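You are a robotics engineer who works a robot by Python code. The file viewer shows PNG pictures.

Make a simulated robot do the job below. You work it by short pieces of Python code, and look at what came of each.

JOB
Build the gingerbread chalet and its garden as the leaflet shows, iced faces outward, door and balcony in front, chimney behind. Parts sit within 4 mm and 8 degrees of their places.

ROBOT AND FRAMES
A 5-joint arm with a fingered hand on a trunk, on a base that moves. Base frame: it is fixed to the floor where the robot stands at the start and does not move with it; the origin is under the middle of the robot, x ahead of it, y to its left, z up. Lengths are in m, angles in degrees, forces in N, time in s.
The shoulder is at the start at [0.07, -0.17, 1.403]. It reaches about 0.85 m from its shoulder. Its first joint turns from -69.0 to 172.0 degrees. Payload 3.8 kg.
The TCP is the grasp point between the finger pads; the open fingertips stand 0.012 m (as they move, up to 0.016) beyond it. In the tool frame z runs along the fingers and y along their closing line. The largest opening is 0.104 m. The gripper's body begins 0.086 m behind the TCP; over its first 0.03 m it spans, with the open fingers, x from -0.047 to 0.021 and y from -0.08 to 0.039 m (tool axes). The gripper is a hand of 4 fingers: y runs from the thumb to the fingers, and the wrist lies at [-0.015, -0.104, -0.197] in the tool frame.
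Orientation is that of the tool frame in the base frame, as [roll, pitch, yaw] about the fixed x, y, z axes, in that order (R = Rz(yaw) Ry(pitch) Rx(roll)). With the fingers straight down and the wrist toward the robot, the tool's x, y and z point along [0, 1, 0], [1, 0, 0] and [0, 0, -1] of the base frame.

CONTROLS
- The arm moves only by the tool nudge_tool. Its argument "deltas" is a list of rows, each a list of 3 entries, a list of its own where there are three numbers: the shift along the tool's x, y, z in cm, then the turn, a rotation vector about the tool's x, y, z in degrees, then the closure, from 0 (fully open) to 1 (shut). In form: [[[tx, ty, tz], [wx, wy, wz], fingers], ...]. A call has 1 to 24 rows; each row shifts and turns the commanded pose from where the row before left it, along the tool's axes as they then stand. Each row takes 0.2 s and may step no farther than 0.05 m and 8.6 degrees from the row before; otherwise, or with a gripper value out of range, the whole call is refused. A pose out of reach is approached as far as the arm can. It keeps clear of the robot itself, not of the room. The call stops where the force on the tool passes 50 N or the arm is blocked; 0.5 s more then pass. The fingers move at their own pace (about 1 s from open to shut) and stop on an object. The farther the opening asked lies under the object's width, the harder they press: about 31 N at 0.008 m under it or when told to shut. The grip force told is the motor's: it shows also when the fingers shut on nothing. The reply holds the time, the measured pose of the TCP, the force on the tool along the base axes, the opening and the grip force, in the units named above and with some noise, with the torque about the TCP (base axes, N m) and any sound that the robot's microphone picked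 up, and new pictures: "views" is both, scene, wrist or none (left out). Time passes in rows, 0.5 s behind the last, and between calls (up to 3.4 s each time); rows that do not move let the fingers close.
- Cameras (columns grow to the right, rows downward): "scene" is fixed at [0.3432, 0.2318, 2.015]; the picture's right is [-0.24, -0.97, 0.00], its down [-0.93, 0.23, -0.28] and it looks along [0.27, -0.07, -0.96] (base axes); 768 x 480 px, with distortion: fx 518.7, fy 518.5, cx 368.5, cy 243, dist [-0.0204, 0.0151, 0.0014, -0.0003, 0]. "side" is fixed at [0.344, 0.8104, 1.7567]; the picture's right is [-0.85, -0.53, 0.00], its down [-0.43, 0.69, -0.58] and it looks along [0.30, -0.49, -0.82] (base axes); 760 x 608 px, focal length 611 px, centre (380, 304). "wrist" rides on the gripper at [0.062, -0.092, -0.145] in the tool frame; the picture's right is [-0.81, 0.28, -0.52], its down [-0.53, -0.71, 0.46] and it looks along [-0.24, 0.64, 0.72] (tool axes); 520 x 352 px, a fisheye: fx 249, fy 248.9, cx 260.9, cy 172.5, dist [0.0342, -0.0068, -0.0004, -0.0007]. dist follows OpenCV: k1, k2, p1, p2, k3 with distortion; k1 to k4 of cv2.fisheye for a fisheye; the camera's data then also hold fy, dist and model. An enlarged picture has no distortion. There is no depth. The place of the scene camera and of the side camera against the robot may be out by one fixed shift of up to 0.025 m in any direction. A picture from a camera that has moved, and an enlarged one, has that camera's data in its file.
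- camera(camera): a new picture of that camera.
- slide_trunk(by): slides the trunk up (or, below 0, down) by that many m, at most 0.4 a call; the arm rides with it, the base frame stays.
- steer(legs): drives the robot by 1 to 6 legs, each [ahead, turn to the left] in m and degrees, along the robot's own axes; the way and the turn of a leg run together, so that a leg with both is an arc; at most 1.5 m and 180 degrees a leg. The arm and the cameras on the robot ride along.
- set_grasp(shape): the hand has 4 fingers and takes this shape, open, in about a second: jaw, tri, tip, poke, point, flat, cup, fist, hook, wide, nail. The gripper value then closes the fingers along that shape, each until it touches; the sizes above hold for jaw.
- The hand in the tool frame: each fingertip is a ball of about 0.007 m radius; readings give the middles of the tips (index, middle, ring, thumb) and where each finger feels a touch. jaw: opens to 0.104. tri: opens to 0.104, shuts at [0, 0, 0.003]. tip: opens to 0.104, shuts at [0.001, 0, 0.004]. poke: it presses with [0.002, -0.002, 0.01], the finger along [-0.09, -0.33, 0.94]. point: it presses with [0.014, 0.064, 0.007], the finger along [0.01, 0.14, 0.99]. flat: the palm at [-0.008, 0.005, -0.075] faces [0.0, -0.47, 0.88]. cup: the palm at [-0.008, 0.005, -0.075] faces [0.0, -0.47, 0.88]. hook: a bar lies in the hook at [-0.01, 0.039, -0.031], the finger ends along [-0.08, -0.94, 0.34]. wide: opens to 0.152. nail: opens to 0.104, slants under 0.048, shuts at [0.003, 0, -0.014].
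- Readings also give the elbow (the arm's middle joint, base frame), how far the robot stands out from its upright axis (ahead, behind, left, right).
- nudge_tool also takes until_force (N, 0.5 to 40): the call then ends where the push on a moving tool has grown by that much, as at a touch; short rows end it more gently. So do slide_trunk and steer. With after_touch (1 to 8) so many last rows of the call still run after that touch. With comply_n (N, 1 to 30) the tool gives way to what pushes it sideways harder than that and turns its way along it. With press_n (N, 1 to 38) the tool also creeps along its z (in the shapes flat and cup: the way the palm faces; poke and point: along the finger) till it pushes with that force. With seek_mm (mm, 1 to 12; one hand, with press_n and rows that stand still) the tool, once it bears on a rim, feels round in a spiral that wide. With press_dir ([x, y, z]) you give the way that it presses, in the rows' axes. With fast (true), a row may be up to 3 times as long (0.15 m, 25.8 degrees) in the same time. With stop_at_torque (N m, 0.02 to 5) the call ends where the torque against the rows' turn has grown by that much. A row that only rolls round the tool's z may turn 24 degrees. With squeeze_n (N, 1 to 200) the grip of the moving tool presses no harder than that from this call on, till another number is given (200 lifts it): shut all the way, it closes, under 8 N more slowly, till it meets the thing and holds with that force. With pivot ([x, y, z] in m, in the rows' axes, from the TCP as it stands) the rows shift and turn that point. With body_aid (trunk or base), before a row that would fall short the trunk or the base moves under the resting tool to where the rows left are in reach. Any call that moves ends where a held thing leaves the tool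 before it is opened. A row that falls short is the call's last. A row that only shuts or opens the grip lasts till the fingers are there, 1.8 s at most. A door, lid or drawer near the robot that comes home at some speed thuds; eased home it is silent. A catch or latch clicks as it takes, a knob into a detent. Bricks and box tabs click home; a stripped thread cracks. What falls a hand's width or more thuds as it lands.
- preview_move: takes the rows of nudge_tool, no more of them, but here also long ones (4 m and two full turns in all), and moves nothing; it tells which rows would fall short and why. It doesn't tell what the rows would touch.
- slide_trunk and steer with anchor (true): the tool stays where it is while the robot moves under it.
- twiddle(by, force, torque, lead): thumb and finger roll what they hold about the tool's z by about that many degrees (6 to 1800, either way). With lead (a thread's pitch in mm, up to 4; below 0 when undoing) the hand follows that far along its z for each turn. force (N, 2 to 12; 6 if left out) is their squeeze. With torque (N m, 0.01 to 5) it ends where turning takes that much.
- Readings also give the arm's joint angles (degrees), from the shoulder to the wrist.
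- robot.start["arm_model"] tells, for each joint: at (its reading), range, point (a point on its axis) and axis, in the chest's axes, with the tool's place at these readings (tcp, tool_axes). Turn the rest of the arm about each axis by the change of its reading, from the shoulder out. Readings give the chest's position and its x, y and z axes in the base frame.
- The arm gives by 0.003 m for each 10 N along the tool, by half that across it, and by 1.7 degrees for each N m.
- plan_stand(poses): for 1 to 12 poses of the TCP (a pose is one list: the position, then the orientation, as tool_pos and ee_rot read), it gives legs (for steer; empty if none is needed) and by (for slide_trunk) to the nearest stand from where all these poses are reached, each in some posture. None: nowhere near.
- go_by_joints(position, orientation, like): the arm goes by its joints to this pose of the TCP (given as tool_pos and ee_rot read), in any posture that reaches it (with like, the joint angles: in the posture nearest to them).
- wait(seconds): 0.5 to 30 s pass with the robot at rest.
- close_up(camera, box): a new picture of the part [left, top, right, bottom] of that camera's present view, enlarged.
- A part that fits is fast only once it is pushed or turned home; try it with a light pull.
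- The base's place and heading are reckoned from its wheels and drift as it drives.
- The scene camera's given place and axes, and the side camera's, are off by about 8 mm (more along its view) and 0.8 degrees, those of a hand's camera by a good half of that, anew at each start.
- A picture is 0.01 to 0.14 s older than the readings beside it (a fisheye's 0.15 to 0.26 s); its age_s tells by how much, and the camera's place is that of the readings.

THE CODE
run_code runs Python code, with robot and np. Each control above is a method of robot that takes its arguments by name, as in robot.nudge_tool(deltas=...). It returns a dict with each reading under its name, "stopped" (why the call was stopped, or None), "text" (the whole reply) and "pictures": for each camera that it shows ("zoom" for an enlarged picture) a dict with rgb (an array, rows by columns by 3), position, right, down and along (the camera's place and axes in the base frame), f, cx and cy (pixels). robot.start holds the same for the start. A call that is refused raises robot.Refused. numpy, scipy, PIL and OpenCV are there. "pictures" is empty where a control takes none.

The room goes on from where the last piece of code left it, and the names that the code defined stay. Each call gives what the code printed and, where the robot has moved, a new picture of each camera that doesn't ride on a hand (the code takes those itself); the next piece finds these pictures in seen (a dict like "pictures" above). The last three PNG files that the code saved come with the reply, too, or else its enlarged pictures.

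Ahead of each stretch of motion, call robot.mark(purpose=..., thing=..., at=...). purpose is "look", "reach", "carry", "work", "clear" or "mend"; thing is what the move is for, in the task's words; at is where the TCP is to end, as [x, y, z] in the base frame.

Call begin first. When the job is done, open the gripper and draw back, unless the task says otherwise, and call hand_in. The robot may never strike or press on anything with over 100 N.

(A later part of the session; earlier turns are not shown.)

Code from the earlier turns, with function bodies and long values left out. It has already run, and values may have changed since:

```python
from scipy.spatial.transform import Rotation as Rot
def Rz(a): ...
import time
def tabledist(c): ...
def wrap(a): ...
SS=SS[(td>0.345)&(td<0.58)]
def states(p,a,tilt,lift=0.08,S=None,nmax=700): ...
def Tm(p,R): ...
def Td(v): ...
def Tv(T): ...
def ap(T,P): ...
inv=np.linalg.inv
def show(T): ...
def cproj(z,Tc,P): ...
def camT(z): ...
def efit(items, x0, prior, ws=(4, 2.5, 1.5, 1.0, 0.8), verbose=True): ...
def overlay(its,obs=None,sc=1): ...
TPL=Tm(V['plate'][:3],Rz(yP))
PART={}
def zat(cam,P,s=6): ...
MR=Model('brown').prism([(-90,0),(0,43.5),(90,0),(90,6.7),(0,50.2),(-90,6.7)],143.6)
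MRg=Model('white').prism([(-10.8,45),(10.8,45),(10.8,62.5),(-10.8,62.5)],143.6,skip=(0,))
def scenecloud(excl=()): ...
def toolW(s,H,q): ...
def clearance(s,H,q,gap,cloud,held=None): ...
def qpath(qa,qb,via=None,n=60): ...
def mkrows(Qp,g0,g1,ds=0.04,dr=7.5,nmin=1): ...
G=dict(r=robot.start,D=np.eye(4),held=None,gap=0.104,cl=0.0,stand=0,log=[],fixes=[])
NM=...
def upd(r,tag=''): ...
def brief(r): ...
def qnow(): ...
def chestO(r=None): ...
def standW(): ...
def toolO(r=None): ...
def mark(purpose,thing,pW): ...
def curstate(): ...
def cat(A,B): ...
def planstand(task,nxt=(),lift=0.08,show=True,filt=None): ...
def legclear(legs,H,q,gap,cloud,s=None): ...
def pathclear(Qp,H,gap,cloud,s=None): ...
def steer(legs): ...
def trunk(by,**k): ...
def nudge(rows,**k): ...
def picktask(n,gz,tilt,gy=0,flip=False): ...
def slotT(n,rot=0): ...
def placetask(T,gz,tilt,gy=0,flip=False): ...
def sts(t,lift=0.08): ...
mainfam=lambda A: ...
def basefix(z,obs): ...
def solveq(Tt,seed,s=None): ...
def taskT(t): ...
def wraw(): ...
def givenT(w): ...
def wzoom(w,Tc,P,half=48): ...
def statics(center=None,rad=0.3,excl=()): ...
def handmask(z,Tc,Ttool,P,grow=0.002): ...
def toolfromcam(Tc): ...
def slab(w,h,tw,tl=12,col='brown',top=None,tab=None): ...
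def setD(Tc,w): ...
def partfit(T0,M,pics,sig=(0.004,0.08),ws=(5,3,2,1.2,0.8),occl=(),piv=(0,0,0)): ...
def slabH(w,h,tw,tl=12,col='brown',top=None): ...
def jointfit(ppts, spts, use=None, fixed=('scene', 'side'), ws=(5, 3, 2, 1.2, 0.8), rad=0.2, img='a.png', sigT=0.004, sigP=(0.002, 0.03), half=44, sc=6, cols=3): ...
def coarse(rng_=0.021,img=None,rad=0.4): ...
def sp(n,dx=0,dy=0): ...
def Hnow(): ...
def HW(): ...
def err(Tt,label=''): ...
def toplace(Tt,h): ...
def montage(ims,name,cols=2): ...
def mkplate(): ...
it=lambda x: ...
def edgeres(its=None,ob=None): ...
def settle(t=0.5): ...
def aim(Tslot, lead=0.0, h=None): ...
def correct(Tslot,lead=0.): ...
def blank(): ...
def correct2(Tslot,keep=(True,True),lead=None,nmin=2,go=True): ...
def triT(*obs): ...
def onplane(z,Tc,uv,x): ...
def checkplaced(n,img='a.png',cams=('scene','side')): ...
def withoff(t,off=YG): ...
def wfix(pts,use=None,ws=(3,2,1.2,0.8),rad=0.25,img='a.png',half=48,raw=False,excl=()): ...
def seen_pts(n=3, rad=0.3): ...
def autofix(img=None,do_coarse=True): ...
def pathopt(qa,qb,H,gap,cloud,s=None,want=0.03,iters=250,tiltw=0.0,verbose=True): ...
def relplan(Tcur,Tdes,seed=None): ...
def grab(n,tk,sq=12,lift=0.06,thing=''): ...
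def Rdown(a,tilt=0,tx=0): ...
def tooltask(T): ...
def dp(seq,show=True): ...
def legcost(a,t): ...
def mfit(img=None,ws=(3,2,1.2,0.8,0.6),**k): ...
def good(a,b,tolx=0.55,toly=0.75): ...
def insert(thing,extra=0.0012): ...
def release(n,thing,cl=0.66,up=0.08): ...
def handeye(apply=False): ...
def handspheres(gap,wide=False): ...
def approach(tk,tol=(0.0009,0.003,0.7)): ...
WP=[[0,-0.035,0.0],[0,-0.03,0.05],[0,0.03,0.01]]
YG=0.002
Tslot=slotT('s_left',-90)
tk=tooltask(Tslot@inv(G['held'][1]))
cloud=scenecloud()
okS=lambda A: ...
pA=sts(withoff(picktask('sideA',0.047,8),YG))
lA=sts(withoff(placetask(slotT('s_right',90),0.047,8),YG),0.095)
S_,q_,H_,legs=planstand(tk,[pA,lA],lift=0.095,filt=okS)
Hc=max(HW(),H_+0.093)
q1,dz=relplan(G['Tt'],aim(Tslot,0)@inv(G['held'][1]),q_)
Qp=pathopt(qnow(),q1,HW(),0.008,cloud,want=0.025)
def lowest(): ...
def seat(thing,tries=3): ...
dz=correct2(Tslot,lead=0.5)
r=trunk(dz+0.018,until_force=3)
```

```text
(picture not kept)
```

```python
VERB=False
_efit=efit
def efit(items,x0,prior,ws=(4,2.5,1.5,1.0,0.8),verbose=True):
    x,ob,cov=_efit(items,x0,prior,ws,False)
    if verbose:
        d={}
        for o,(z,Tc,M,T,_) in zip(ob,items(x)):
            if o: d.setdefault(z['cam'][:2]+('H' if G['held'] and M is G['held'][0] else ''),[]).append(np.abs(np.sum((cproj(z,Tc,ap(T,o['P']))-o['uv'])*o['n'],1)/o['ppm']))
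        print('  edges',' '.join('%s:%d %.2f'%(k,len(np.concatenate(v)),np.median(np.concatenate(v))) for k,v in d.items()))
    return x,ob,cov
def brief(r):
    t=r.get('touch'); print(' t',r.get('clock'),'STOP '+r['stopped'] if r.get('stopped') else '','F',r.get('mean force',r.get('ft_force')),'gap',r.get('finger_gap'),'grip',r.get('grip_force'),'q',qnow(),'H %.3f'%Hnow(),[None if a is None else round(a[1]*1000,1) for a in t] if t else '',{k:v for k,v in r.items() if k not in ('stopped','clock','tool_pos','ee_rot','ft_force','moment','finger_gap','grip_force','shape','fingertips','joint angles','elbow','trunk travel left (down, up)','robot x, y, heading','stands out','chest position','chest axes','text','pictures','touch','mean force',"joints allow a turn about the tool's z of")} or '')
def planH(S_,q_,H_,legs,hover,gap,cloud,Hmin=0,marg=0.02):
    H0=max(H_+hover,Hmin)
    for H in list(np.arange(min(H0,1.487),1.487,0.015))+[1.487]:
        lc=legclear(legs,H,qnow(),gap,cloud) if legs else (9,'',9)
        if lc[0]>marg and pathclear(qpath(qnow(),q_),H,gap,cloud,S_)[0]>0.012: print('  H %.3f'%H,lc,pathclear(qpath(qnow(),q_),H,gap,cloud,S_)); return H
    print('  NO simple way',lc,pathclear(qpath(qnow(),q_),1.487,gap,cloud,S_)); return None
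def reach(tk,q_,legs,thing,cl=0.66,gap=0.04):
    mark('reach',thing,tk['p'])
    if legs: steer(legs); autofix()
    else: autofix(None,False)
    q1,dz=relplan(G['Tt'],taskT(tk),q_); cloud=scenecloud()
    Qp=pathopt(qnow(),q1,HW(),gap,cloud,want=0.02); assert pathclear(Qp,HW(),gap,cloud)[0]>0.008
    r=nudge(mkrows(Qp,0,cl)); assert not r['stopped']; settle(); autofix(None,False); approach(tk); blank()
release('sideB','side wall'); cloud=scenecloud()
tk=withoff(picktask('sideA',0.047,8),YG); lA=sts(withoff(placetask(slotT('s_right',90),0.047,8),YG),0.095)
S_,q_,H_,legs=planstand(tk,[lA],filt=okS)
H=planH(S_,q_,H_,legs,0.04,0.036,cloud,Hmin=HW()+0.045); blank()
```

```text
t 108.5  F [0.04, -0.14, 0.46] gap 0.0337 grip 0.1 q [-46.8  65.3  40.4  57.7  22.7] H 1.389  
total 14.9
   [ 0.147  0.528 46.716] q [-59.  88.  79. -13. 136.] H 1.38 C 2.1 G 0.71 d 0.39 a -6 []
   [ 0.077 -0.135 84.   ] q [-55.  77.  57.  40.  80.] H 1.39 C 1.9 G 0.94 d 0.39 a 86 [[0.0, 37.16], [-0.6662, 0.13]]
  H 1.437 (9, '', 9) (np.float64(0.014), 'hand-sideB')
at 109 s; pictures: scene, side, z.png
```

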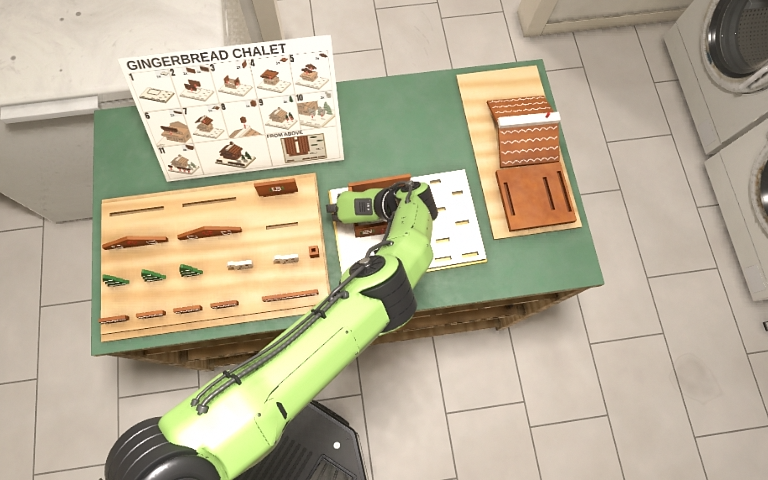

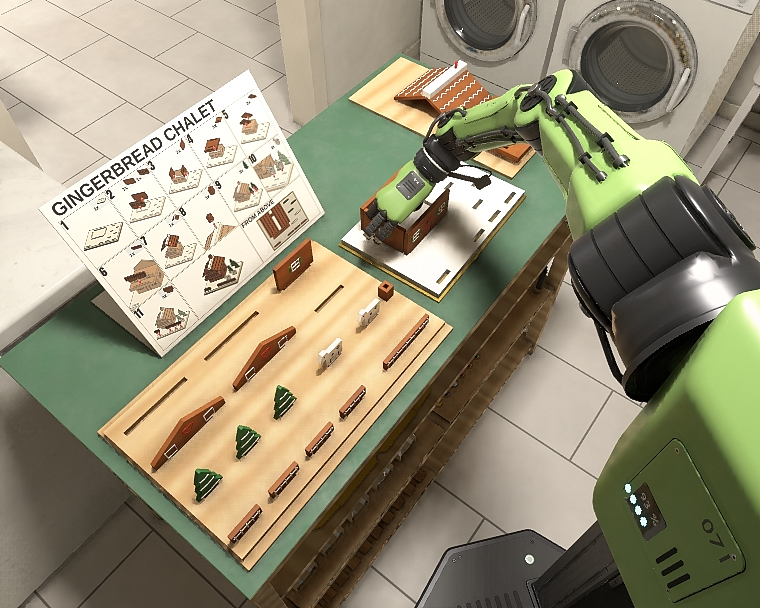

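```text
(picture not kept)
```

```python
trunk(1.445-HW()); reach(tk,q_,[],'side wall'); checkplaced('sideB',None)
grab('sideA',tk,12,0.11,'side wall')
WP=[[0,0.035,0.0],[0,0.03,0.05],[0,-0.03,0.0]]
jointfit(WP,seen_pts(2),ws=(5,3,2,1.2,0.8),img=None); blank()
Tslot=slotT('s_right',90); tk=tooltask(Tslot@inv(G['held'][1])); cloud=scenecloud()
Tc_=PART['ceil']['T']
def ceiltask(T,tilt=0): return dict(p=ap(T,[-0.017,0,0.0]),a=float(wrap(np.degrees(np.arctan2(T[1,1],T[0,1])))),tilt=tilt)
print(ceiltask(Tc_))
for tl in (0,-6,-12):
    A=states(ceiltask(Tc_)['p'],ceiltask(Tc_)['a'],tl,0.09); i=np.argsort(A['C'])[:3]; print(tl,len(A['S']),[(A['S'][k].round(2),A['q'][k].round(0),A['H'][k].round(2),A['C'][k].round(1)) for k in i])
```

```text
t 109.8  F [0.1, -0.4, -0.9] gap 0.0338 grip 0.1 q [-46.9  65.5  40.2  58.2  22.9] H 1.443  
  wfix n 686 med 0.06 x [-1.7 -0.3 -1.9] [-0.   -0.01  0.12] sd [0.07 0.1  0.06]
  tool p [733.2 154.2 963. ] mm rpy [175.54  25.02 170.32] | D [4.4 4.7 0.5] 0.3 tilt res [-0.   -0.01]
  path via [0. 0. 0. 0. 0. 0. 0. 0. 0. 0.] pen 0.000 (np.float64(0.026), 'hand-sideB')
 t 113.0  F [0.1, -0.2, -0.2] gap 0.0338 grip 0.1 q [-60.4  92.6  81.1 -14.5 139.3] H 1.443  
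 t 113.5  F [-0.03, 0.01, 0.0] gap 0.0338 grip 0.0 q [-60.4  92.5  81.2 -14.6 139.2] H 1.443  
  wfix n 233 med 0.05 x [ 1.4 -0.5  0.2] [-0.01 -0.04  0.07] sd [0.25 0.21 0.31]
  tool p [831.6 304.5 994.6] mm rpy [179.79  -7.73  83.88] | D [6.1 3.3 0.7] 0.36 tilt res [-0.01 -0.04]
  off across 1.2 along -1.1 up 76.0 mm, turn 0.34
 t 114.3  F [-0.7, -0.2, 0.0] gap 0.0338 grip 0.0 q [-60.4  92.6  81.6 -14.9 139.4] H 1.443  
  edges sc:22 0.04 si:204 0.10
  PLACED sideB p [ 0.1  1.  -0.6] mm rpy [ 0.12 -0.16  0.  ] sd [0.26 0.19 0.23] [0.2  0.23 0.13]
 t 119.6  F [0.1, -0.7, 0.2] gap 0.0338 grip 0.1 q [-60.5  92.7  81.5 -14.8 139.5] H 1.367  
 t 121.3  F [0.07, 0.19, 0.11] gap 0.0016 grip 12.4 q [-60.4  92.6  81.6 -14.9 139.3] H 1.367 [2.7, 2.6, None, -4.9] 
  tips [[0.0096, 0.0086, 0.0035], [-0.0091, 0.0085, 0.0052], [-0.0253, -0.0072, -0.0574], [-0.0003, -0.01, 0.0028]]
 t 123.1  F [-0.9, -0.4, -0.5] gap 0.0002 grip 12.0 q [-60.6  92.7  81.3 -14.3 139.6] H 1.477 [3.2, 3.3, None, -3.1] 
  edges wrH:184 0.04 scH:15 0.28 siH:175 0.30 wr:96 0.08
  dtool [1.2 0.1 2. ] [-0.08  0.26  0.09] dgrip [-0.4 -0.5 -4.9] [-0.87 -1.21 -3.48] sd [0.17 0.17 0.28] [0.19 0.13 0.13]
  tool p [ 830.9  306.3 1029.3] mm rpy [-179.61   -7.88   84.1 ] | D [7.8 2.1 2.7] 0.45 tilt res [-0.08  0.27]
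  part p [829.1 305.2 977.4] mm rpy [-0.97 -0.86 -9.31] | in tool p [-8.4 -1.4 51.3] mm rpy [171.18   1.7   93.26]
{'p': array([ 0.6766, -0.267 ,  0.8671]), 'a': 174.3982653695681, 'tilt': 0}
0 700 [(array([  0.7 ,  -0.83, 144.  ]), array([-56.,  94.,  95.,  13.,  69.]), np.float64(1.31), np.float64(0.9)), (array([  0.7,  -0.8, 140. ]), array([-55.,  98., 103.,   7.,  70.]), np.float64(1.29), np.float64(0.9)), (array([  0.7,  -0.8, 144. ]), array([-56.,  92., 100.,   8.,  67.]), np.float64(1.32), np.float64(0.9))]
-6 700 [(array([  0.7 ,  -0.83, 152.  ]), array([-55.,  78.,  91.,   8.,  56.]), np.float64(1.37), np.float64(0.7)), (array([  0.69,  -0.86, 152.  ]), array([-55.,  81.,  86.,  13.,  59.]), np.float64(1.36), np.float64(0.8)), (array([  0.67,  -0.83, 152.  ]), array([-56.,  74.,  87.,  12.,  52.]), np.float64(1.38), np.float64(0.8))]
-12 700 [(array([  0.64,  -0.83, 148.  ]), array([-54.,  71.,  90.,   7.,  43.]), np.float64(1.39), np.float64(0.7)), (array([  0.6 ,  -0.85, 148.  ]), array([-54.,  72.,  81.,  16.,  44.]), np.float64(1.39), np.float64(0.7)), (array([  0.64,  -0.83, 144.  ]), array([-54.,  78.,  95.,   5.,  46.]), np.float64(1.36), np.float64(0.7))]
at 123 s; pictures: scene, side, z.png
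```

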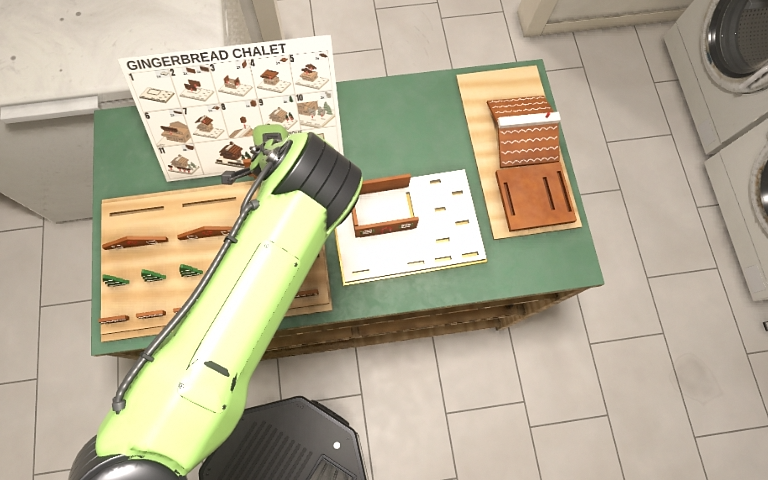

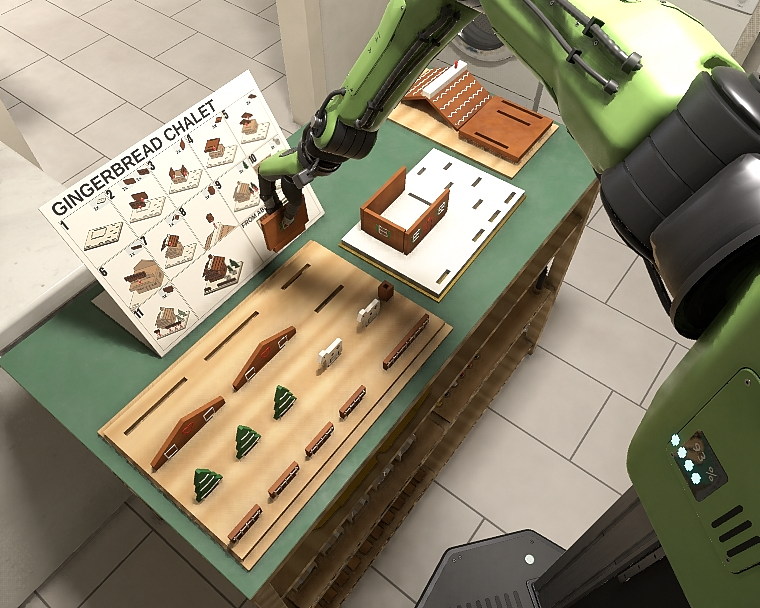

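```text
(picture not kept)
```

```python
settle(); jointfit(WP,seen_pts(2),ws=(3,2,1.2,0.8),img=None); blank()
TCeil=TPL@Tm([0.040,0.050,0.060],np.eye(3))
def ctask(T,flip,tilt):
    a=np.degrees(np.arctan2(T[1,1],T[0,1])); return dict(p=ap(T,[-0.013,0,-0.003]),a=float(wrap(a+180*flip)),tilt=tilt)
for flip in (0,1):
    for tl in ((0,-5,-10) if flip==0 else (0,5,10)):
        for nm,T,lf in (('pick',Tc_,0.05),('place',TCeil,0.04)):
            t_=ctask(T,flip,tl); A=states(t_['p'],t_['a'],tl,lf,S=SS[SS[:,0]<0.33]); i=np.argsort(A['C'])[:2]
            print(flip,tl,nm,round(t_['a']),len(A['S']),[(A['S'][k].round(2).tolist(),A['q'][k].round(0).tolist(),round(float(A['H'][k]),2),round(float(A['G'][k]),1)) for k in i])
```

```text
t 123.6  F [0.23, 0.15, -0.56] gap 0.0002 grip 11.9 q [-60.6  92.7  81.3 -14.3 139.6] H 1.477 [3.7, 2.1, None, -3.2] 
  edges wrH:193 0.03 scH:14 0.23 siH:169 0.28 wr:96 0.06
  dtool [-0.1  0.   0.2] [-0.18  0.08 -0.1 ] dgrip [ 0.1 -0.  -0.3] [0.3  0.02 0.07] sd [0.16 0.18 0.27] [0.19 0.12 0.12]
  tool p [ 830.8  306.4 1029.7] mm rpy [-179.82   -7.78   84.03] | D [7.2 3.7 2.9] 0.35 tilt res [-0.18  0.08]
  part p [829.3 305.4 977.5] mm rpy [-0.76 -1.05 -9.33] | in tool p [-8.2 -1.3 51.6] mm rpy [171.48   1.68  93.19]
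0 0 pick 174 244 [([0.31, -0.73, 100.0], [-58.0, 116.0, 80.0, 50.0, 52.0], 1.22, 1.2), ([0.31, -0.76, 104.0], [-58.0, 114.0, 74.0, 54.0, 53.0], 1.22, 1.2)]
0 0 place 86 700 [([0.09, -0.02, 76.0], [-55.0, 77.0, 71.0, 25.0, 69.0], 1.42, 0.7), ([0.09, 0.01, 76.0], [-55.0, 73.0, 69.0, 27.0, 65.0], 1.43, 0.7)]
0 -5 pick 174 452 [([0.31, -0.73, 100.0], [-57.0, 113.0, 83.0, 44.0, 47.0], 1.23, 1.1), ([0.31, -0.76, 104.0], [-57.0, 111.0, 77.0, 48.0, 48.0], 1.23, 1.1)]
0 -5 place 86 700 [([0.07, 0.05, 68.0], [-54.0, 81.0, 72.0, 24.0, 63.0], 1.4, 0.8), ([0.07, 0.08, 68.0], [-55.0, 77.0, 69.0, 28.0, 60.0], 1.42, 0.8)]
0 -10 pick 174 671 [([0.31, -0.73, 100.0], [-56.0, 110.0, 86.0, 39.0, 42.0], 1.24, 1.0), ([0.31, -0.76, 104.0], [-56.0, 107.0, 80.0, 43.0, 43.0], 1.24, 1.0)]
0 -10 place 86 700 [([0.07, 0.11, 60.0], [-54.0, 82.0, 77.0, 20.0, 56.0], 1.4, 0.8), ([0.08, 0.14, 56.0], [-54.0, 85.0, 78.0, 22.0, 55.0], 1.39, 0.8)]
1 0 pick -6 700 [([0.08, 0.14, 36.0], [-56.0, 80.0, 72.0, -6.0, 114.0], 1.35, 0.9), ([0.11, 0.13, 32.0], [-55.0, 80.0, 79.0, -10.0, 111.0], 1.35, 0.8)]
1 0 place -94 47 [([0.16, 0.61, 16.0], [25.0, 42.0, 37.0, -69.0, 90.0], 1.44, 1.6), ([0.14, 0.43, 24.0], [12.0, 36.0, 67.0, -94.0, 106.0], 1.44, 1.7)]
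1 5 pick -6 700 [([0.07, 0.08, 32.0], [-56.0, 89.0, 83.0, -11.0, 123.0], 1.32, 0.7), ([0.07, 0.05, 36.0], [-56.0, 85.0, 84.0, -15.0, 122.0], 1.34, 0.7)]
1 5 place -94 72 [([0.14, 0.43, 24.0], [9.0, 37.0, 71.0, -91.0, 111.0], 1.44, 1.6), ([0.15, 0.55, 16.0], [16.0, 39.0, 58.0, -78.0, 100.0], 1.44, 1.5)]
1 10 pick -6 700 [([0.06, 0.02, 28.0], [-56.0, 100.0, 93.0, -16.0, 133.0], 1.28, 0.6), ([0.06, 0.02, 32.0], [-55.0, 92.0, 90.0, -15.0, 128.0], 1.31, 0.7)]
1 10 place -94 115 [([0.1, 0.41, 28.0], [8.0, 38.0, 70.0, -88.0, 117.0], 1.44, 1.5), ([0.14, 0.43, 24.0], [5.0, 38.0, 76.0, -89.0, 116.0], 1.44, 1.5)]
at 124 s; pictures: scene, side, z.png
```

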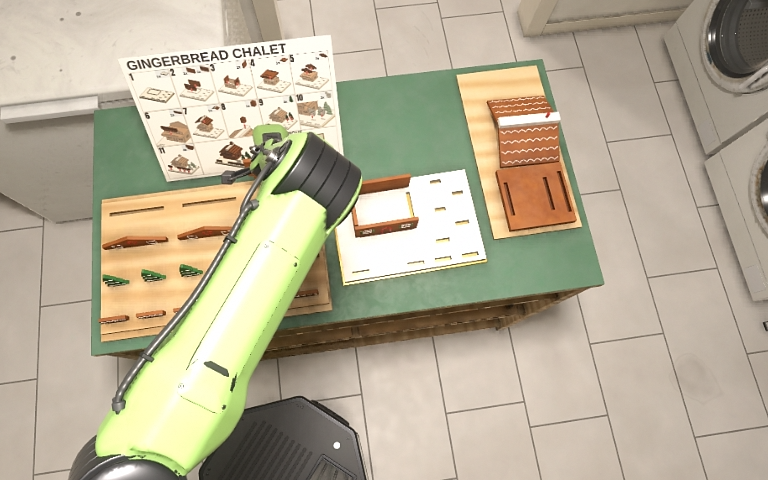

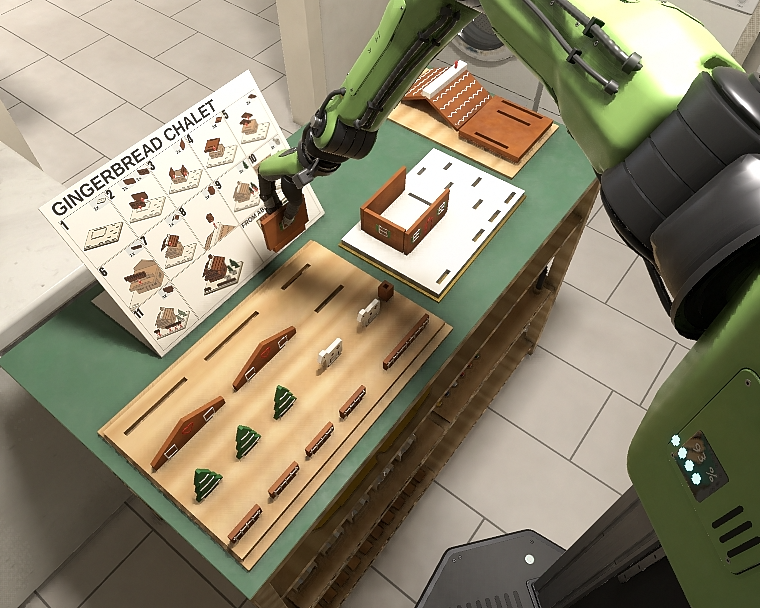

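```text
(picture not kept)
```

```python
def carry(tk,q_,legs,thing,lead=0.,want=0.022):
    mark('carry',thing,tk['p']); cloud=scenecloud()
    if legs: steer(legs); coarse()
    jointfit(WP,seen_pts(3),fixed=(),ws=(4,2.5,1.5,1),img=None,rad=0.35)
    q1,dz=relplan(G['Tt'],aim(Tslot,lead)@inv(G['held'][1]),q_); print('  q1',q1,'dz',dz)
    Qp=pathopt(qnow(),q1,HW(),0.008,cloud,want=want); assert pathclear(Qp,HW(),0.008,cloud)[0]>0.01
    r=nudge(mkrows(Qp,1,G['cl'])); assert not r['stopped']; return dz
def correct2(Tslot,keep=(True,True),lead=None,nmin=2,go=True):
    E=inv(Tslot)@G['Tp']; e=Rot.from_matrix(E[:3,:3]).as_euler('xyz')
    tl=getattr(G['held'][0],'tl',0)/1000; B=Tm(np.array([0,0,-tl]),np.eye(3))
    ro=np.clip(e[0],-0.03,0.03) if lead is None else np.radians(lead); pi_=e[1] if keep[1] and abs(e[1])<0.035 else 0
    A=Tslot@B@Tm(np.zeros(3),Rot.from_euler('xyz',[ro,pi_,0]).as_matrix())@inv(B)
    q1,dz,Tdes=toplace(A,0.0); rows=mkrows(qpath(qnow(),q1,n=8),1,G['cl'],nmin=nmin)
    if go: nudge(rows)
    return dz
def good(a,b,tolx=0.55,toly=0.9):
    lead,trail=(a,b) if a[2]<b[2] else (b,a); y=(a[1]+b[1])/2
    return abs(lead[0])<tolx and abs(trail[0])<tolx+min(0.6,0.2*abs(a[2]-b[2])) and abs(y)<toly
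tk=tooltask(Tslot@inv(G['held'][1])); cloud=scenecloud(); ck=ctask(Tc_,0,0); cA=states(ck['p'],ck['a'],0,0.15)
S_,q_,H_,legs=planstand(tk,[cA],lift=0.092,filt=okS)
H=planH(S_,q_,H_,legs,0.09,0.008,cloud,Hmin=HW())
if H:
    if H>HW()+0.004: trunk(H-HW())
    carry(tk,q_,legs,'side wall'); settle()
    SP=[sp('s_right',0.0,-0.04),ap(PART['wfront']['T'],[0,-0.05,0.04])]; USE=('plate','wfront','wback','sideB')
    mfit('a.png',ws=(4,2.5,1.5,1,0.7))
```

```text
total 20.4
   [ 0.074 -0.165 88.   ] q [-56.  77.  53.  44.  82.] H 1.38 C 2.3 G 1.03 d 0.39 a 89 [[0.0, 35.23], [-0.6948, 8.38]]
   [  0.507  -0.905 152.   ] q [-59.  75.  48.  55.  56.] H 1.33 C 2.9 G 1.06 d 0.54 a 174 [[-0.9054, 64.74]]
  H 1.480 (np.float64(0.037), 'part-sideB', 0.389) (np.float64(0.027), 'part-wfront')
 t 129.2  F [-0.3, -0.1, -0.8] gap 0.0001 grip 11.9 q [-60.6  92.7  81.3 -14.3 139.6] H 1.477 [4.2, 3.5, None, -3.4] 
 stand [ 0.071  -0.1504 87.6937]
  coarse 1.0 -7.7 0.3 score 22.2 next 17.9 n 682
  edges wrH:200 0.02 wr:739 0.06
  dtool [-1.5  0.7 -1.7] [ 0.03 -0.07 -0.23] dgrip [-1.  -0.5  0.9] [ 1.57 -0.83  1.59] sd [0.3  0.15 0.7 ] [0.19 0.16 0.18]
  tool p [ 716.4  152.4 1028.3] mm rpy [-179.82   -7.88  127.45] | D [ 6.9 -4.1  1.2] 0.41 tilt res [ 0.03 -0.07]
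  part p [715.2 151.3 976.9] mm rpy [ 0.86 -1.88 35.66] | in tool p [-7.2 -1.5 50.8] mm rpy [172.99   2.29  91.51]
  q1 [-56.003   77.0564  54.7247  40.8363  81.7253] dz -0.091726188623803
  path via [0. 0. 0. 0. 0. 0. 0. 0. 0. 0.] pen 0.000 (np.float64(0.022), 'part-wback')
 t 131.6  F [-1.1, -0.5, -0.2] gap 0.0001 grip 12.2 q [-56.   77.2  54.8  40.7  82.1] H 1.477 [4.4, 2.8, None, -3.7] 
 t 132.1  F [0.19, 0.13, -0.25] gap 0.0001 grip 12.0 q [-56.   77.2  54.8  40.7  82.1] H 1.477 [3.6, 2.8, None, -4.1] 
  edges wrH:166 0.02 scH:20 0.54 siH:90 0.26 wr:694 0.03
  dtool [ 1.5  2.7 -0.4] [-0.01  0.02 -0.02] dgrip [-0.6 -1.7  0.7] [ 1.48 -0.35  0.66] sd [0.09 0.13 0.21] [0.22 0.1  0.17]
  tool p [ 723.3   25.  1012.5] mm rpy [-177.91   -7.22  176.65] | D [ 8.3 -1.2  0.8] 0.4 tilt res [-0.01  0.02]
  part p [724.3  21.3 961.9] mm rpy [ 1.62 -0.37 85.79] | in tool p [-7.6 -1.8 50.1] mm rpy [174.43   2.56  90.81]
  ERR  p [ 2.  -0.6 92. ] mm rpy [ 1.62 -0.37  0.27] | tab ends [ 1.94 34.71 81.  ] [  2.28 -35.26  79.02]
at 132 s; pictures: scene, side, a.png
```

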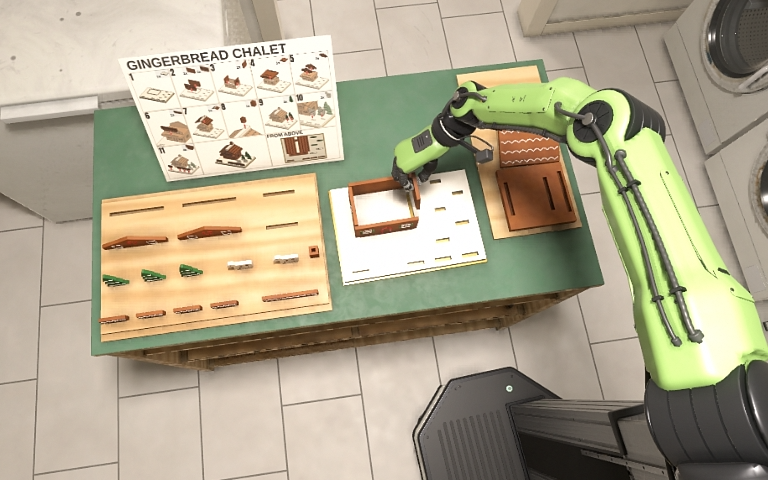

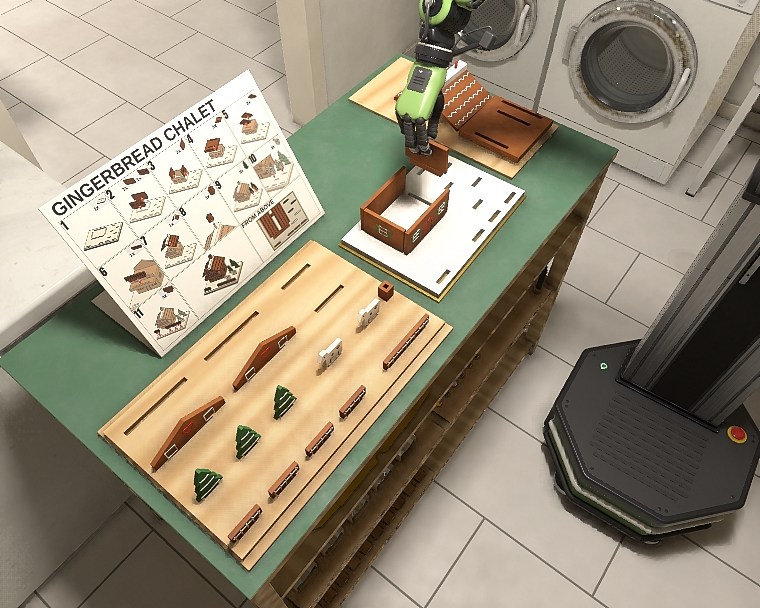

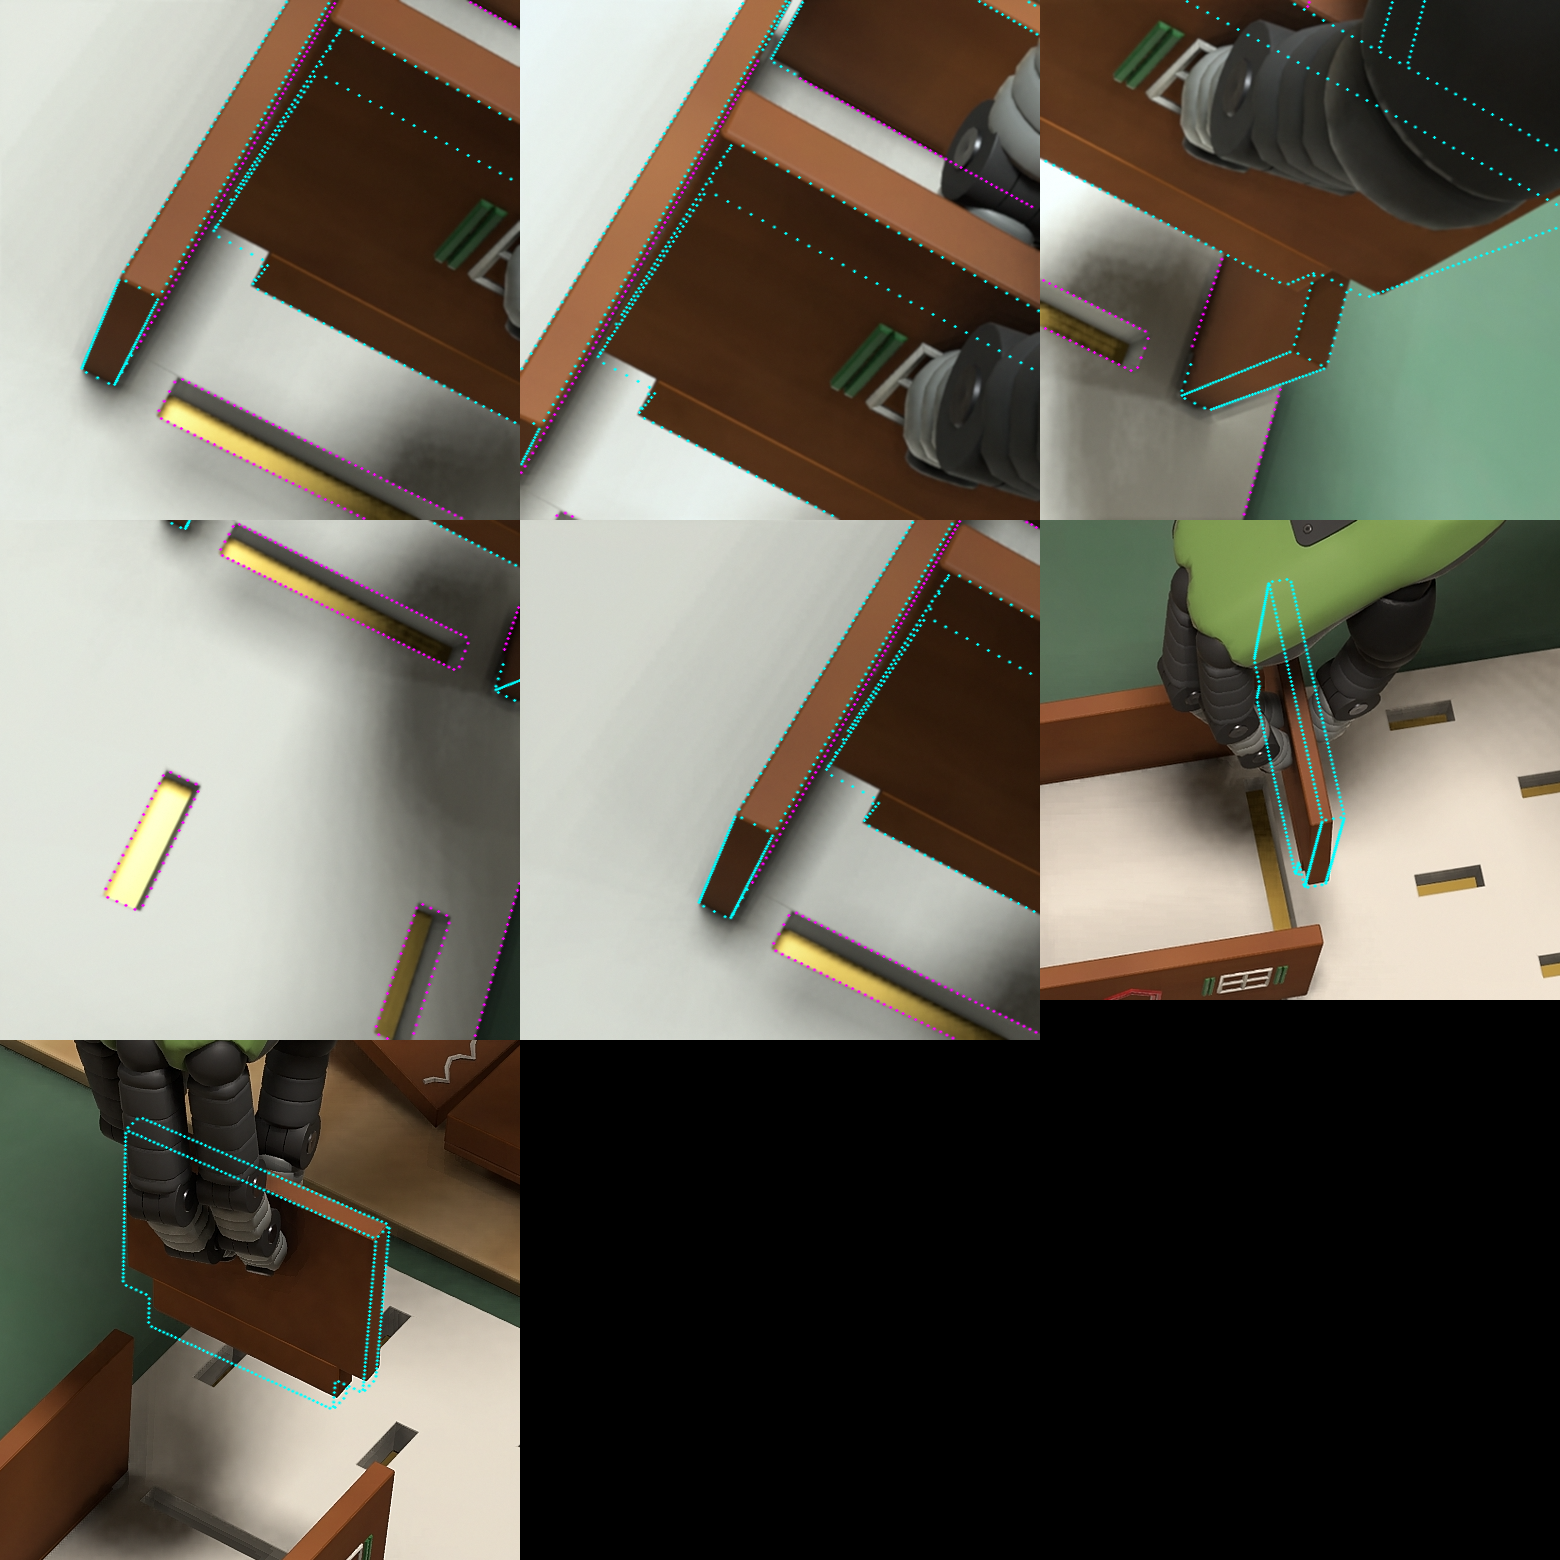

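```python
lib9=r'''
def inliers(its,ob,tol=0.3):
    n=t=0
    for o,(z,Tc,M,T,_) in zip(ob,its):
        if o:
            r=np.abs(np.sum((cproj(z,Tc,ap(T,o['P']))-o['uv'])*o['n'],1)/o['ppm']); wgt=1 if z['cam']=='wrist' else 1.5; n+=wgt*(r<tol).sum(); t+=wgt*o['tot']
    return n,t
def jointfit(ppts,spts,use=None,fixed=('scene','side'),ws=(3,2,1.2,0.8),rad=0.2,img='a.png',sigT=0.004,sigP=(0.002,0.04),half=44,sc=6,cols=3,multi=None):
    M,Tg=G['held']; w=wraw(); Tc0=G['D']@camT(w); Tt=toolfromcam(Tc0); X=inv(Tt)@Tc0; Tp=Tt@Tg
    zs=[wzoom(w,Tc0,ap(Tp,P),half) for P in ppts]+[wzoom(w,Tc0,P,half) for P in spts]; zp=zs[:len(ppts)]
    fz=[zat(c,ap(Tp,[0,0,0.012]),sc) for c in fixed]
    G['mask']=Tt; sx=statics(Tp[:3,3],rad); oc=[(a,b) for m,a,b in sx if np.linalg.norm(b[:2,3]-Tp[:2,3])<0.22]
    tool=lambda x: Tm(Tt[:3,3]+x[:3],Rot.from_rotvec(x[3:6]).as_matrix()@Tt[:3,:3])
    sT=np.r_[sigT,sigT,0.002,0.004,0.004,0.008]; sP=np.r_[[sigP[0]]*3,[sigP[1]]*3]
    def its_(x,T): return [(z,tool(x)@X,A,B,[(a,b) for m,a,b in sx if m!=n and np.linalg.norm(b[:2,3]-B[:2,3])<0.2]+[(M,T)]) for z in zs for n,A,B in sx if use is None or n in use]
    def itp(Tc,T):
        pics=[(z,Tc) for z in zp]+[(z,camT(z)) for z in fz]
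        return [(z,c,M,T,oc+([(MRg,T)] if M is MR else [])) for z,c in pics]+([(z,c,MRg,T,[(M,T)]) for z,c in pics] if M is MR else [])
    xs,ob,_=_efit(lambda x:its_(x,Tp),np.zeros(6),lambda x:x/sT,(4,2.5,1.5,1),False)
    Rg=Tm(np.zeros(3),Tg[:3,:3]); grip=lambda x,T0=Tg: Rg@Td(x)@inv(Rg)@T0
    def tryit(T0,x0,ws_):
        it=lambda x:itp(tool(xs)@X,tool(xs)@grip(x,T0)); x,ob,_=_efit(it,x0,lambda x:x/sP,ws_,False); n,t=inliers(it(x),ob); return n,t,grip(x,T0)
    best=tryit(Tg,np.zeros(6),ws)
    if multi or (multi is None and best[0]<0.72*best[1]):
        for T0,x0 in [(G.get('Tg0',Tg),np.r_[0,0,0,0,a,b]) for a,b in [(0,0),(0.07,0),(-0.07,0),(0,0.08),(0,-0.08),(0.13,0),(-0.13,0)]]:
            c=tryit(T0,x0,(4,2.5,1.5,0.8))
            if c[0]>best[0]: best=c
    T1=best[2]; part=lambda x: tool(x)@grip(x[6:],T1); it=lambda x: itp(tool(x)@X,part(x))+its_(x,part(x))
    x,ob,cov=efit(it,np.r_[xs,np.zeros(6)],lambda x:x/np.r_[sT,sP],ws=(1.2,0.8,0.6)); G['mask']=None
    J=np.stack([(Tv(inv(part(x))@part(x+1e-6*e)))/1e-6 for e in np.eye(12)],1); sd=np.sqrt(np.diag(J@cov@J.T)); dg=Tv(inv(Tg)@grip(x[6:],T1))
    print('  inl %.2f'%(best[0]/max(best[1],1)),'dtool',(x[:3]*1000).round(1),'dgrip',(dg[:3]*1000).round(1),np.degrees(dg[3:]).round(1),'sd',(sd[:3]*1000).round(2),np.degrees(sd[3:]).round(2))
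    if img: montage(overlay(it(x)),img,cols)
    setD(tool(x)@X,w); G['Tp']=part(x); G['Tt']=tool(x); G['held']=(M,inv(tool(x))@part(x)); G['its']=it(x); G['ob']=ob; G['inl']=best[0]/max(best[1],1)
    print('  in tool',show(G['held'][1])); return G['Tp']
def setD(Tc,w):
    Tt=toolfromcam(Tc); To=givenT(w)@inv(NM); dR=Tt[:3,:3]@To[:3,:3].T; yaw=np.degrees(np.arctan2(dR[1,0]-dR[0,1],dR[0,0]+dR[1,1]))
    G['D']=Tm(Tt[:3,3]-Rz(yaw)@To[:3,3],Rz(yaw)); G['Tt']=G['D']@To
    G['fixes'].append(dict(stand=G['stand'],given=givenT(w),Tc=Tc,r=dict(G['log'][-1][1])))
'''
exec(lib9)
G['Tg0']=inv(taskT(withoff(dict(p=ap(PART['sideA']['T0'],[0,0,0.047]),a=-6.16,tilt=8),YG)))@PART['sideA']['T0']
t=time.time(); mfit('a.png',multi=True); print(time.time()-t)
```

```text
edges wrH:256 0.05 scH:103 0.09 siH:177 0.15 wr:704 0.03
  inl 0.71 dtool [-0.  -0.1 -0.1] dgrip [-0.9  0.7  5. ] [-1.2  5.3 -0.5] sd [0.06 0.08 0.11] [0.11 0.07 0.09]
  in tool p [-6.3 -2.9 45.2] mm rpy [173.21  -2.66  91.88]
  ERR  p [ 1. -0. 97.] mm rpy [ 0.35  4.9  -0.14] | tab ends [ 0.08 35.03 85.23] [ -0.12 -34.97  84.8 ]
14.375208616256714
at 132 s; pictures: a.png
```

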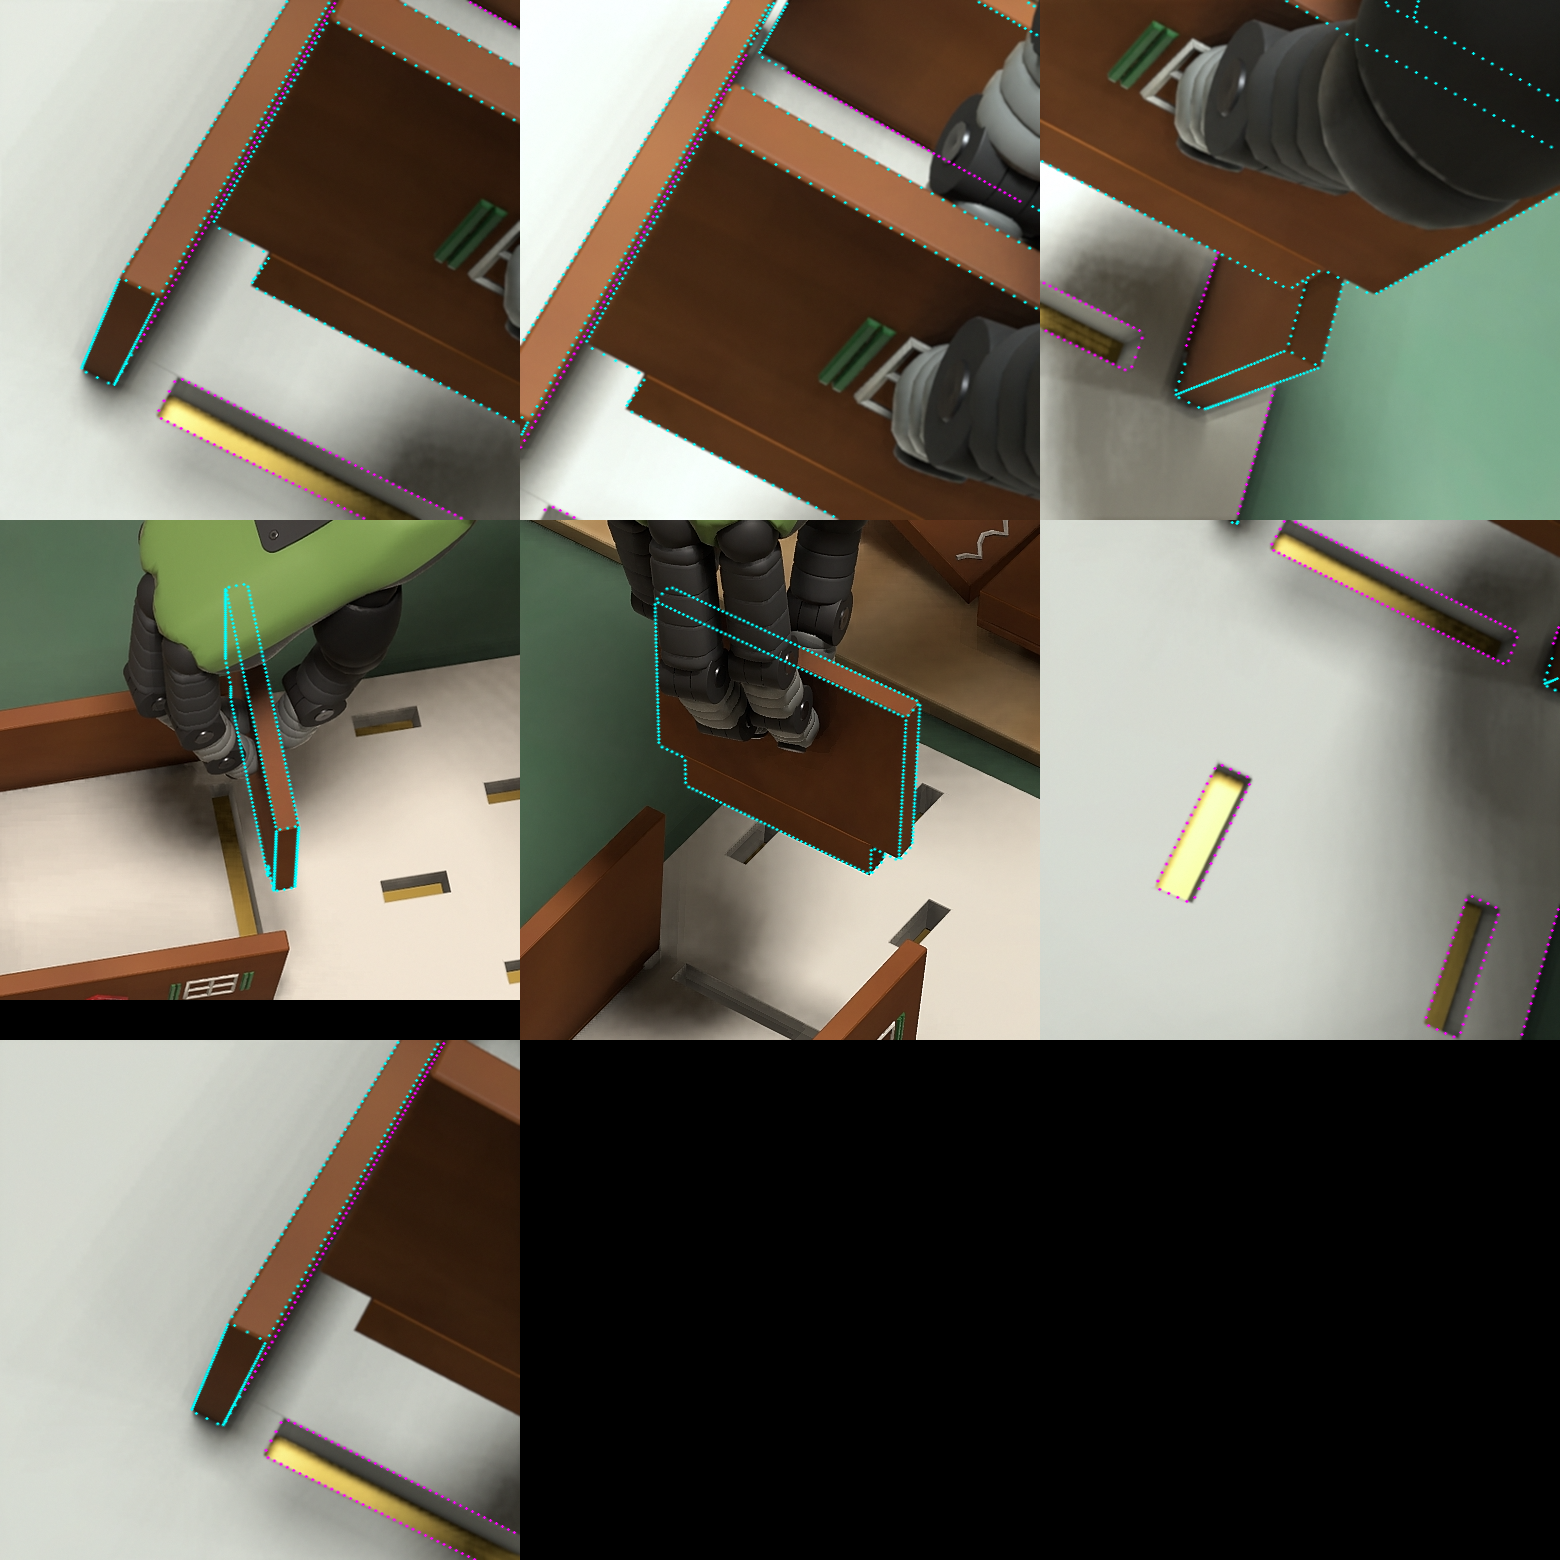

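```python
def seat(thing,tries=3):
    for k in range(tries+1):
        E,a,b=mfit()
        if G['inl']<0.55: print('poor fit'); return False
        e=Rot.from_matrix(E[:3,:3]).as_euler('xyz',degrees=True)
        if good(a,b) and abs(e[1])<3.2:
            d=insert(thing); E,a,b=mfit(multi=False); return d>-0.002 and E[2,3]<0.002
        if k==tries: return False
        dz=correct2(Tslot,go=False); rise=-dz-E[2,3]
        if lowest()+rise<0.0015: print('would touch'); return False
        correct2(Tslot); settle()
dz=correct2(Tslot,nmin=3); r=trunk(dz+0.018,until_force=3)
if not r['stopped']: settle(); ok=seat('side wall'); print(ok)
```

```text
t 133.1  F [-0.1, -0.2, 0.3] gap 0.0 grip 11.8 q [-51.6  72.5  51.7  43.9  76.8] H 1.477 [3.3, 3.4, None, -4.5] 
 t 138.1  F [0.2, 0.5, -0.9] gap 0.0 grip 11.9 q [-51.6  72.3  52.   43.5  76.7] H 1.406 [3.9, 3.2, None, -3.4] 
 t 138.6  F [0.21, -0.23, -0.44] gap 0.0 grip 11.5 q [-51.6  72.3  51.9  43.5  76.6] H 1.406 [3.8, 2.8, None, -4.0] 
  edges wrH:207 0.10 scH:66 0.23 siH:69 0.09 wr:479 0.04
  inl 0.55 dtool [-1.1  0.6 -0.6] dgrip [-0.4  0.4 -0.1] [0.1 0.5 0.1] sd [0.07 0.11 0.12] [0.14 0.11 0.14]
  in tool p [-6.  -3.3 45.3] mm rpy [173.33  -3.12  91.84]
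  ERR  p [-0.8  0.4 18.6] mm rpy [0.21 0.5  0.25] | tab ends [-1.1  35.44  6.75] [ -0.8  -34.56   6.49]
 t 139.5  F [0.1, -0.3, -0.6] gap 0.0 grip 12.0 q [-51.6  72.6  51.7  43.9  77. ] H 1.406 [3.8, 3.2, None, -3.8] 
 t 140.0  F [0.2, -0.15, -0.48] gap 0.0 grip 11.9 q [-51.6  72.6  51.7  43.9  77. ] H 1.406 [4.3, 2.6, None, -4.4] 
  edges wrH:187 0.09 scH:56 0.10 siH:68 0.20 wr:444 0.10
  inl 0.47 dtool [ 0.7 -0.7  1.9] dgrip [ 0.8  0.3 -0.6] [ 0.2 -0.5 -0.3] sd [0.07 0.12 0.13] [0.17 0.11 0.15]
  in tool p [-5.8 -2.6 46. ] mm rpy [173.49  -2.59  92.04]
  ERR  p [ 0.8  0.4 18.5] mm rpy [1.38 0.14 0.65] | tab ends [ 0.36 35.64  7.36] [  1.15 -34.34   5.67]
poor fit
False
at 140 s; pictures: scene, side, z.png
```

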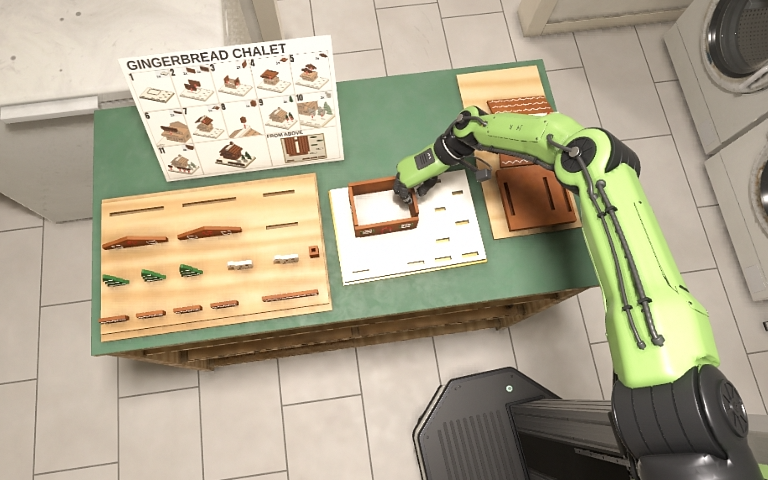

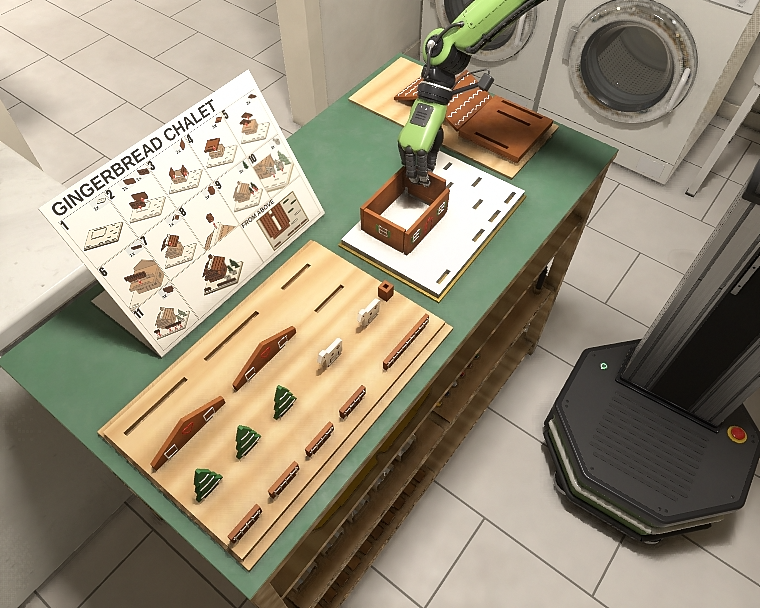

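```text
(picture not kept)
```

```python
montage(overlay(G['its'])[:6],'a.png')
```

```text
at 140 s; pictures: a.png
```

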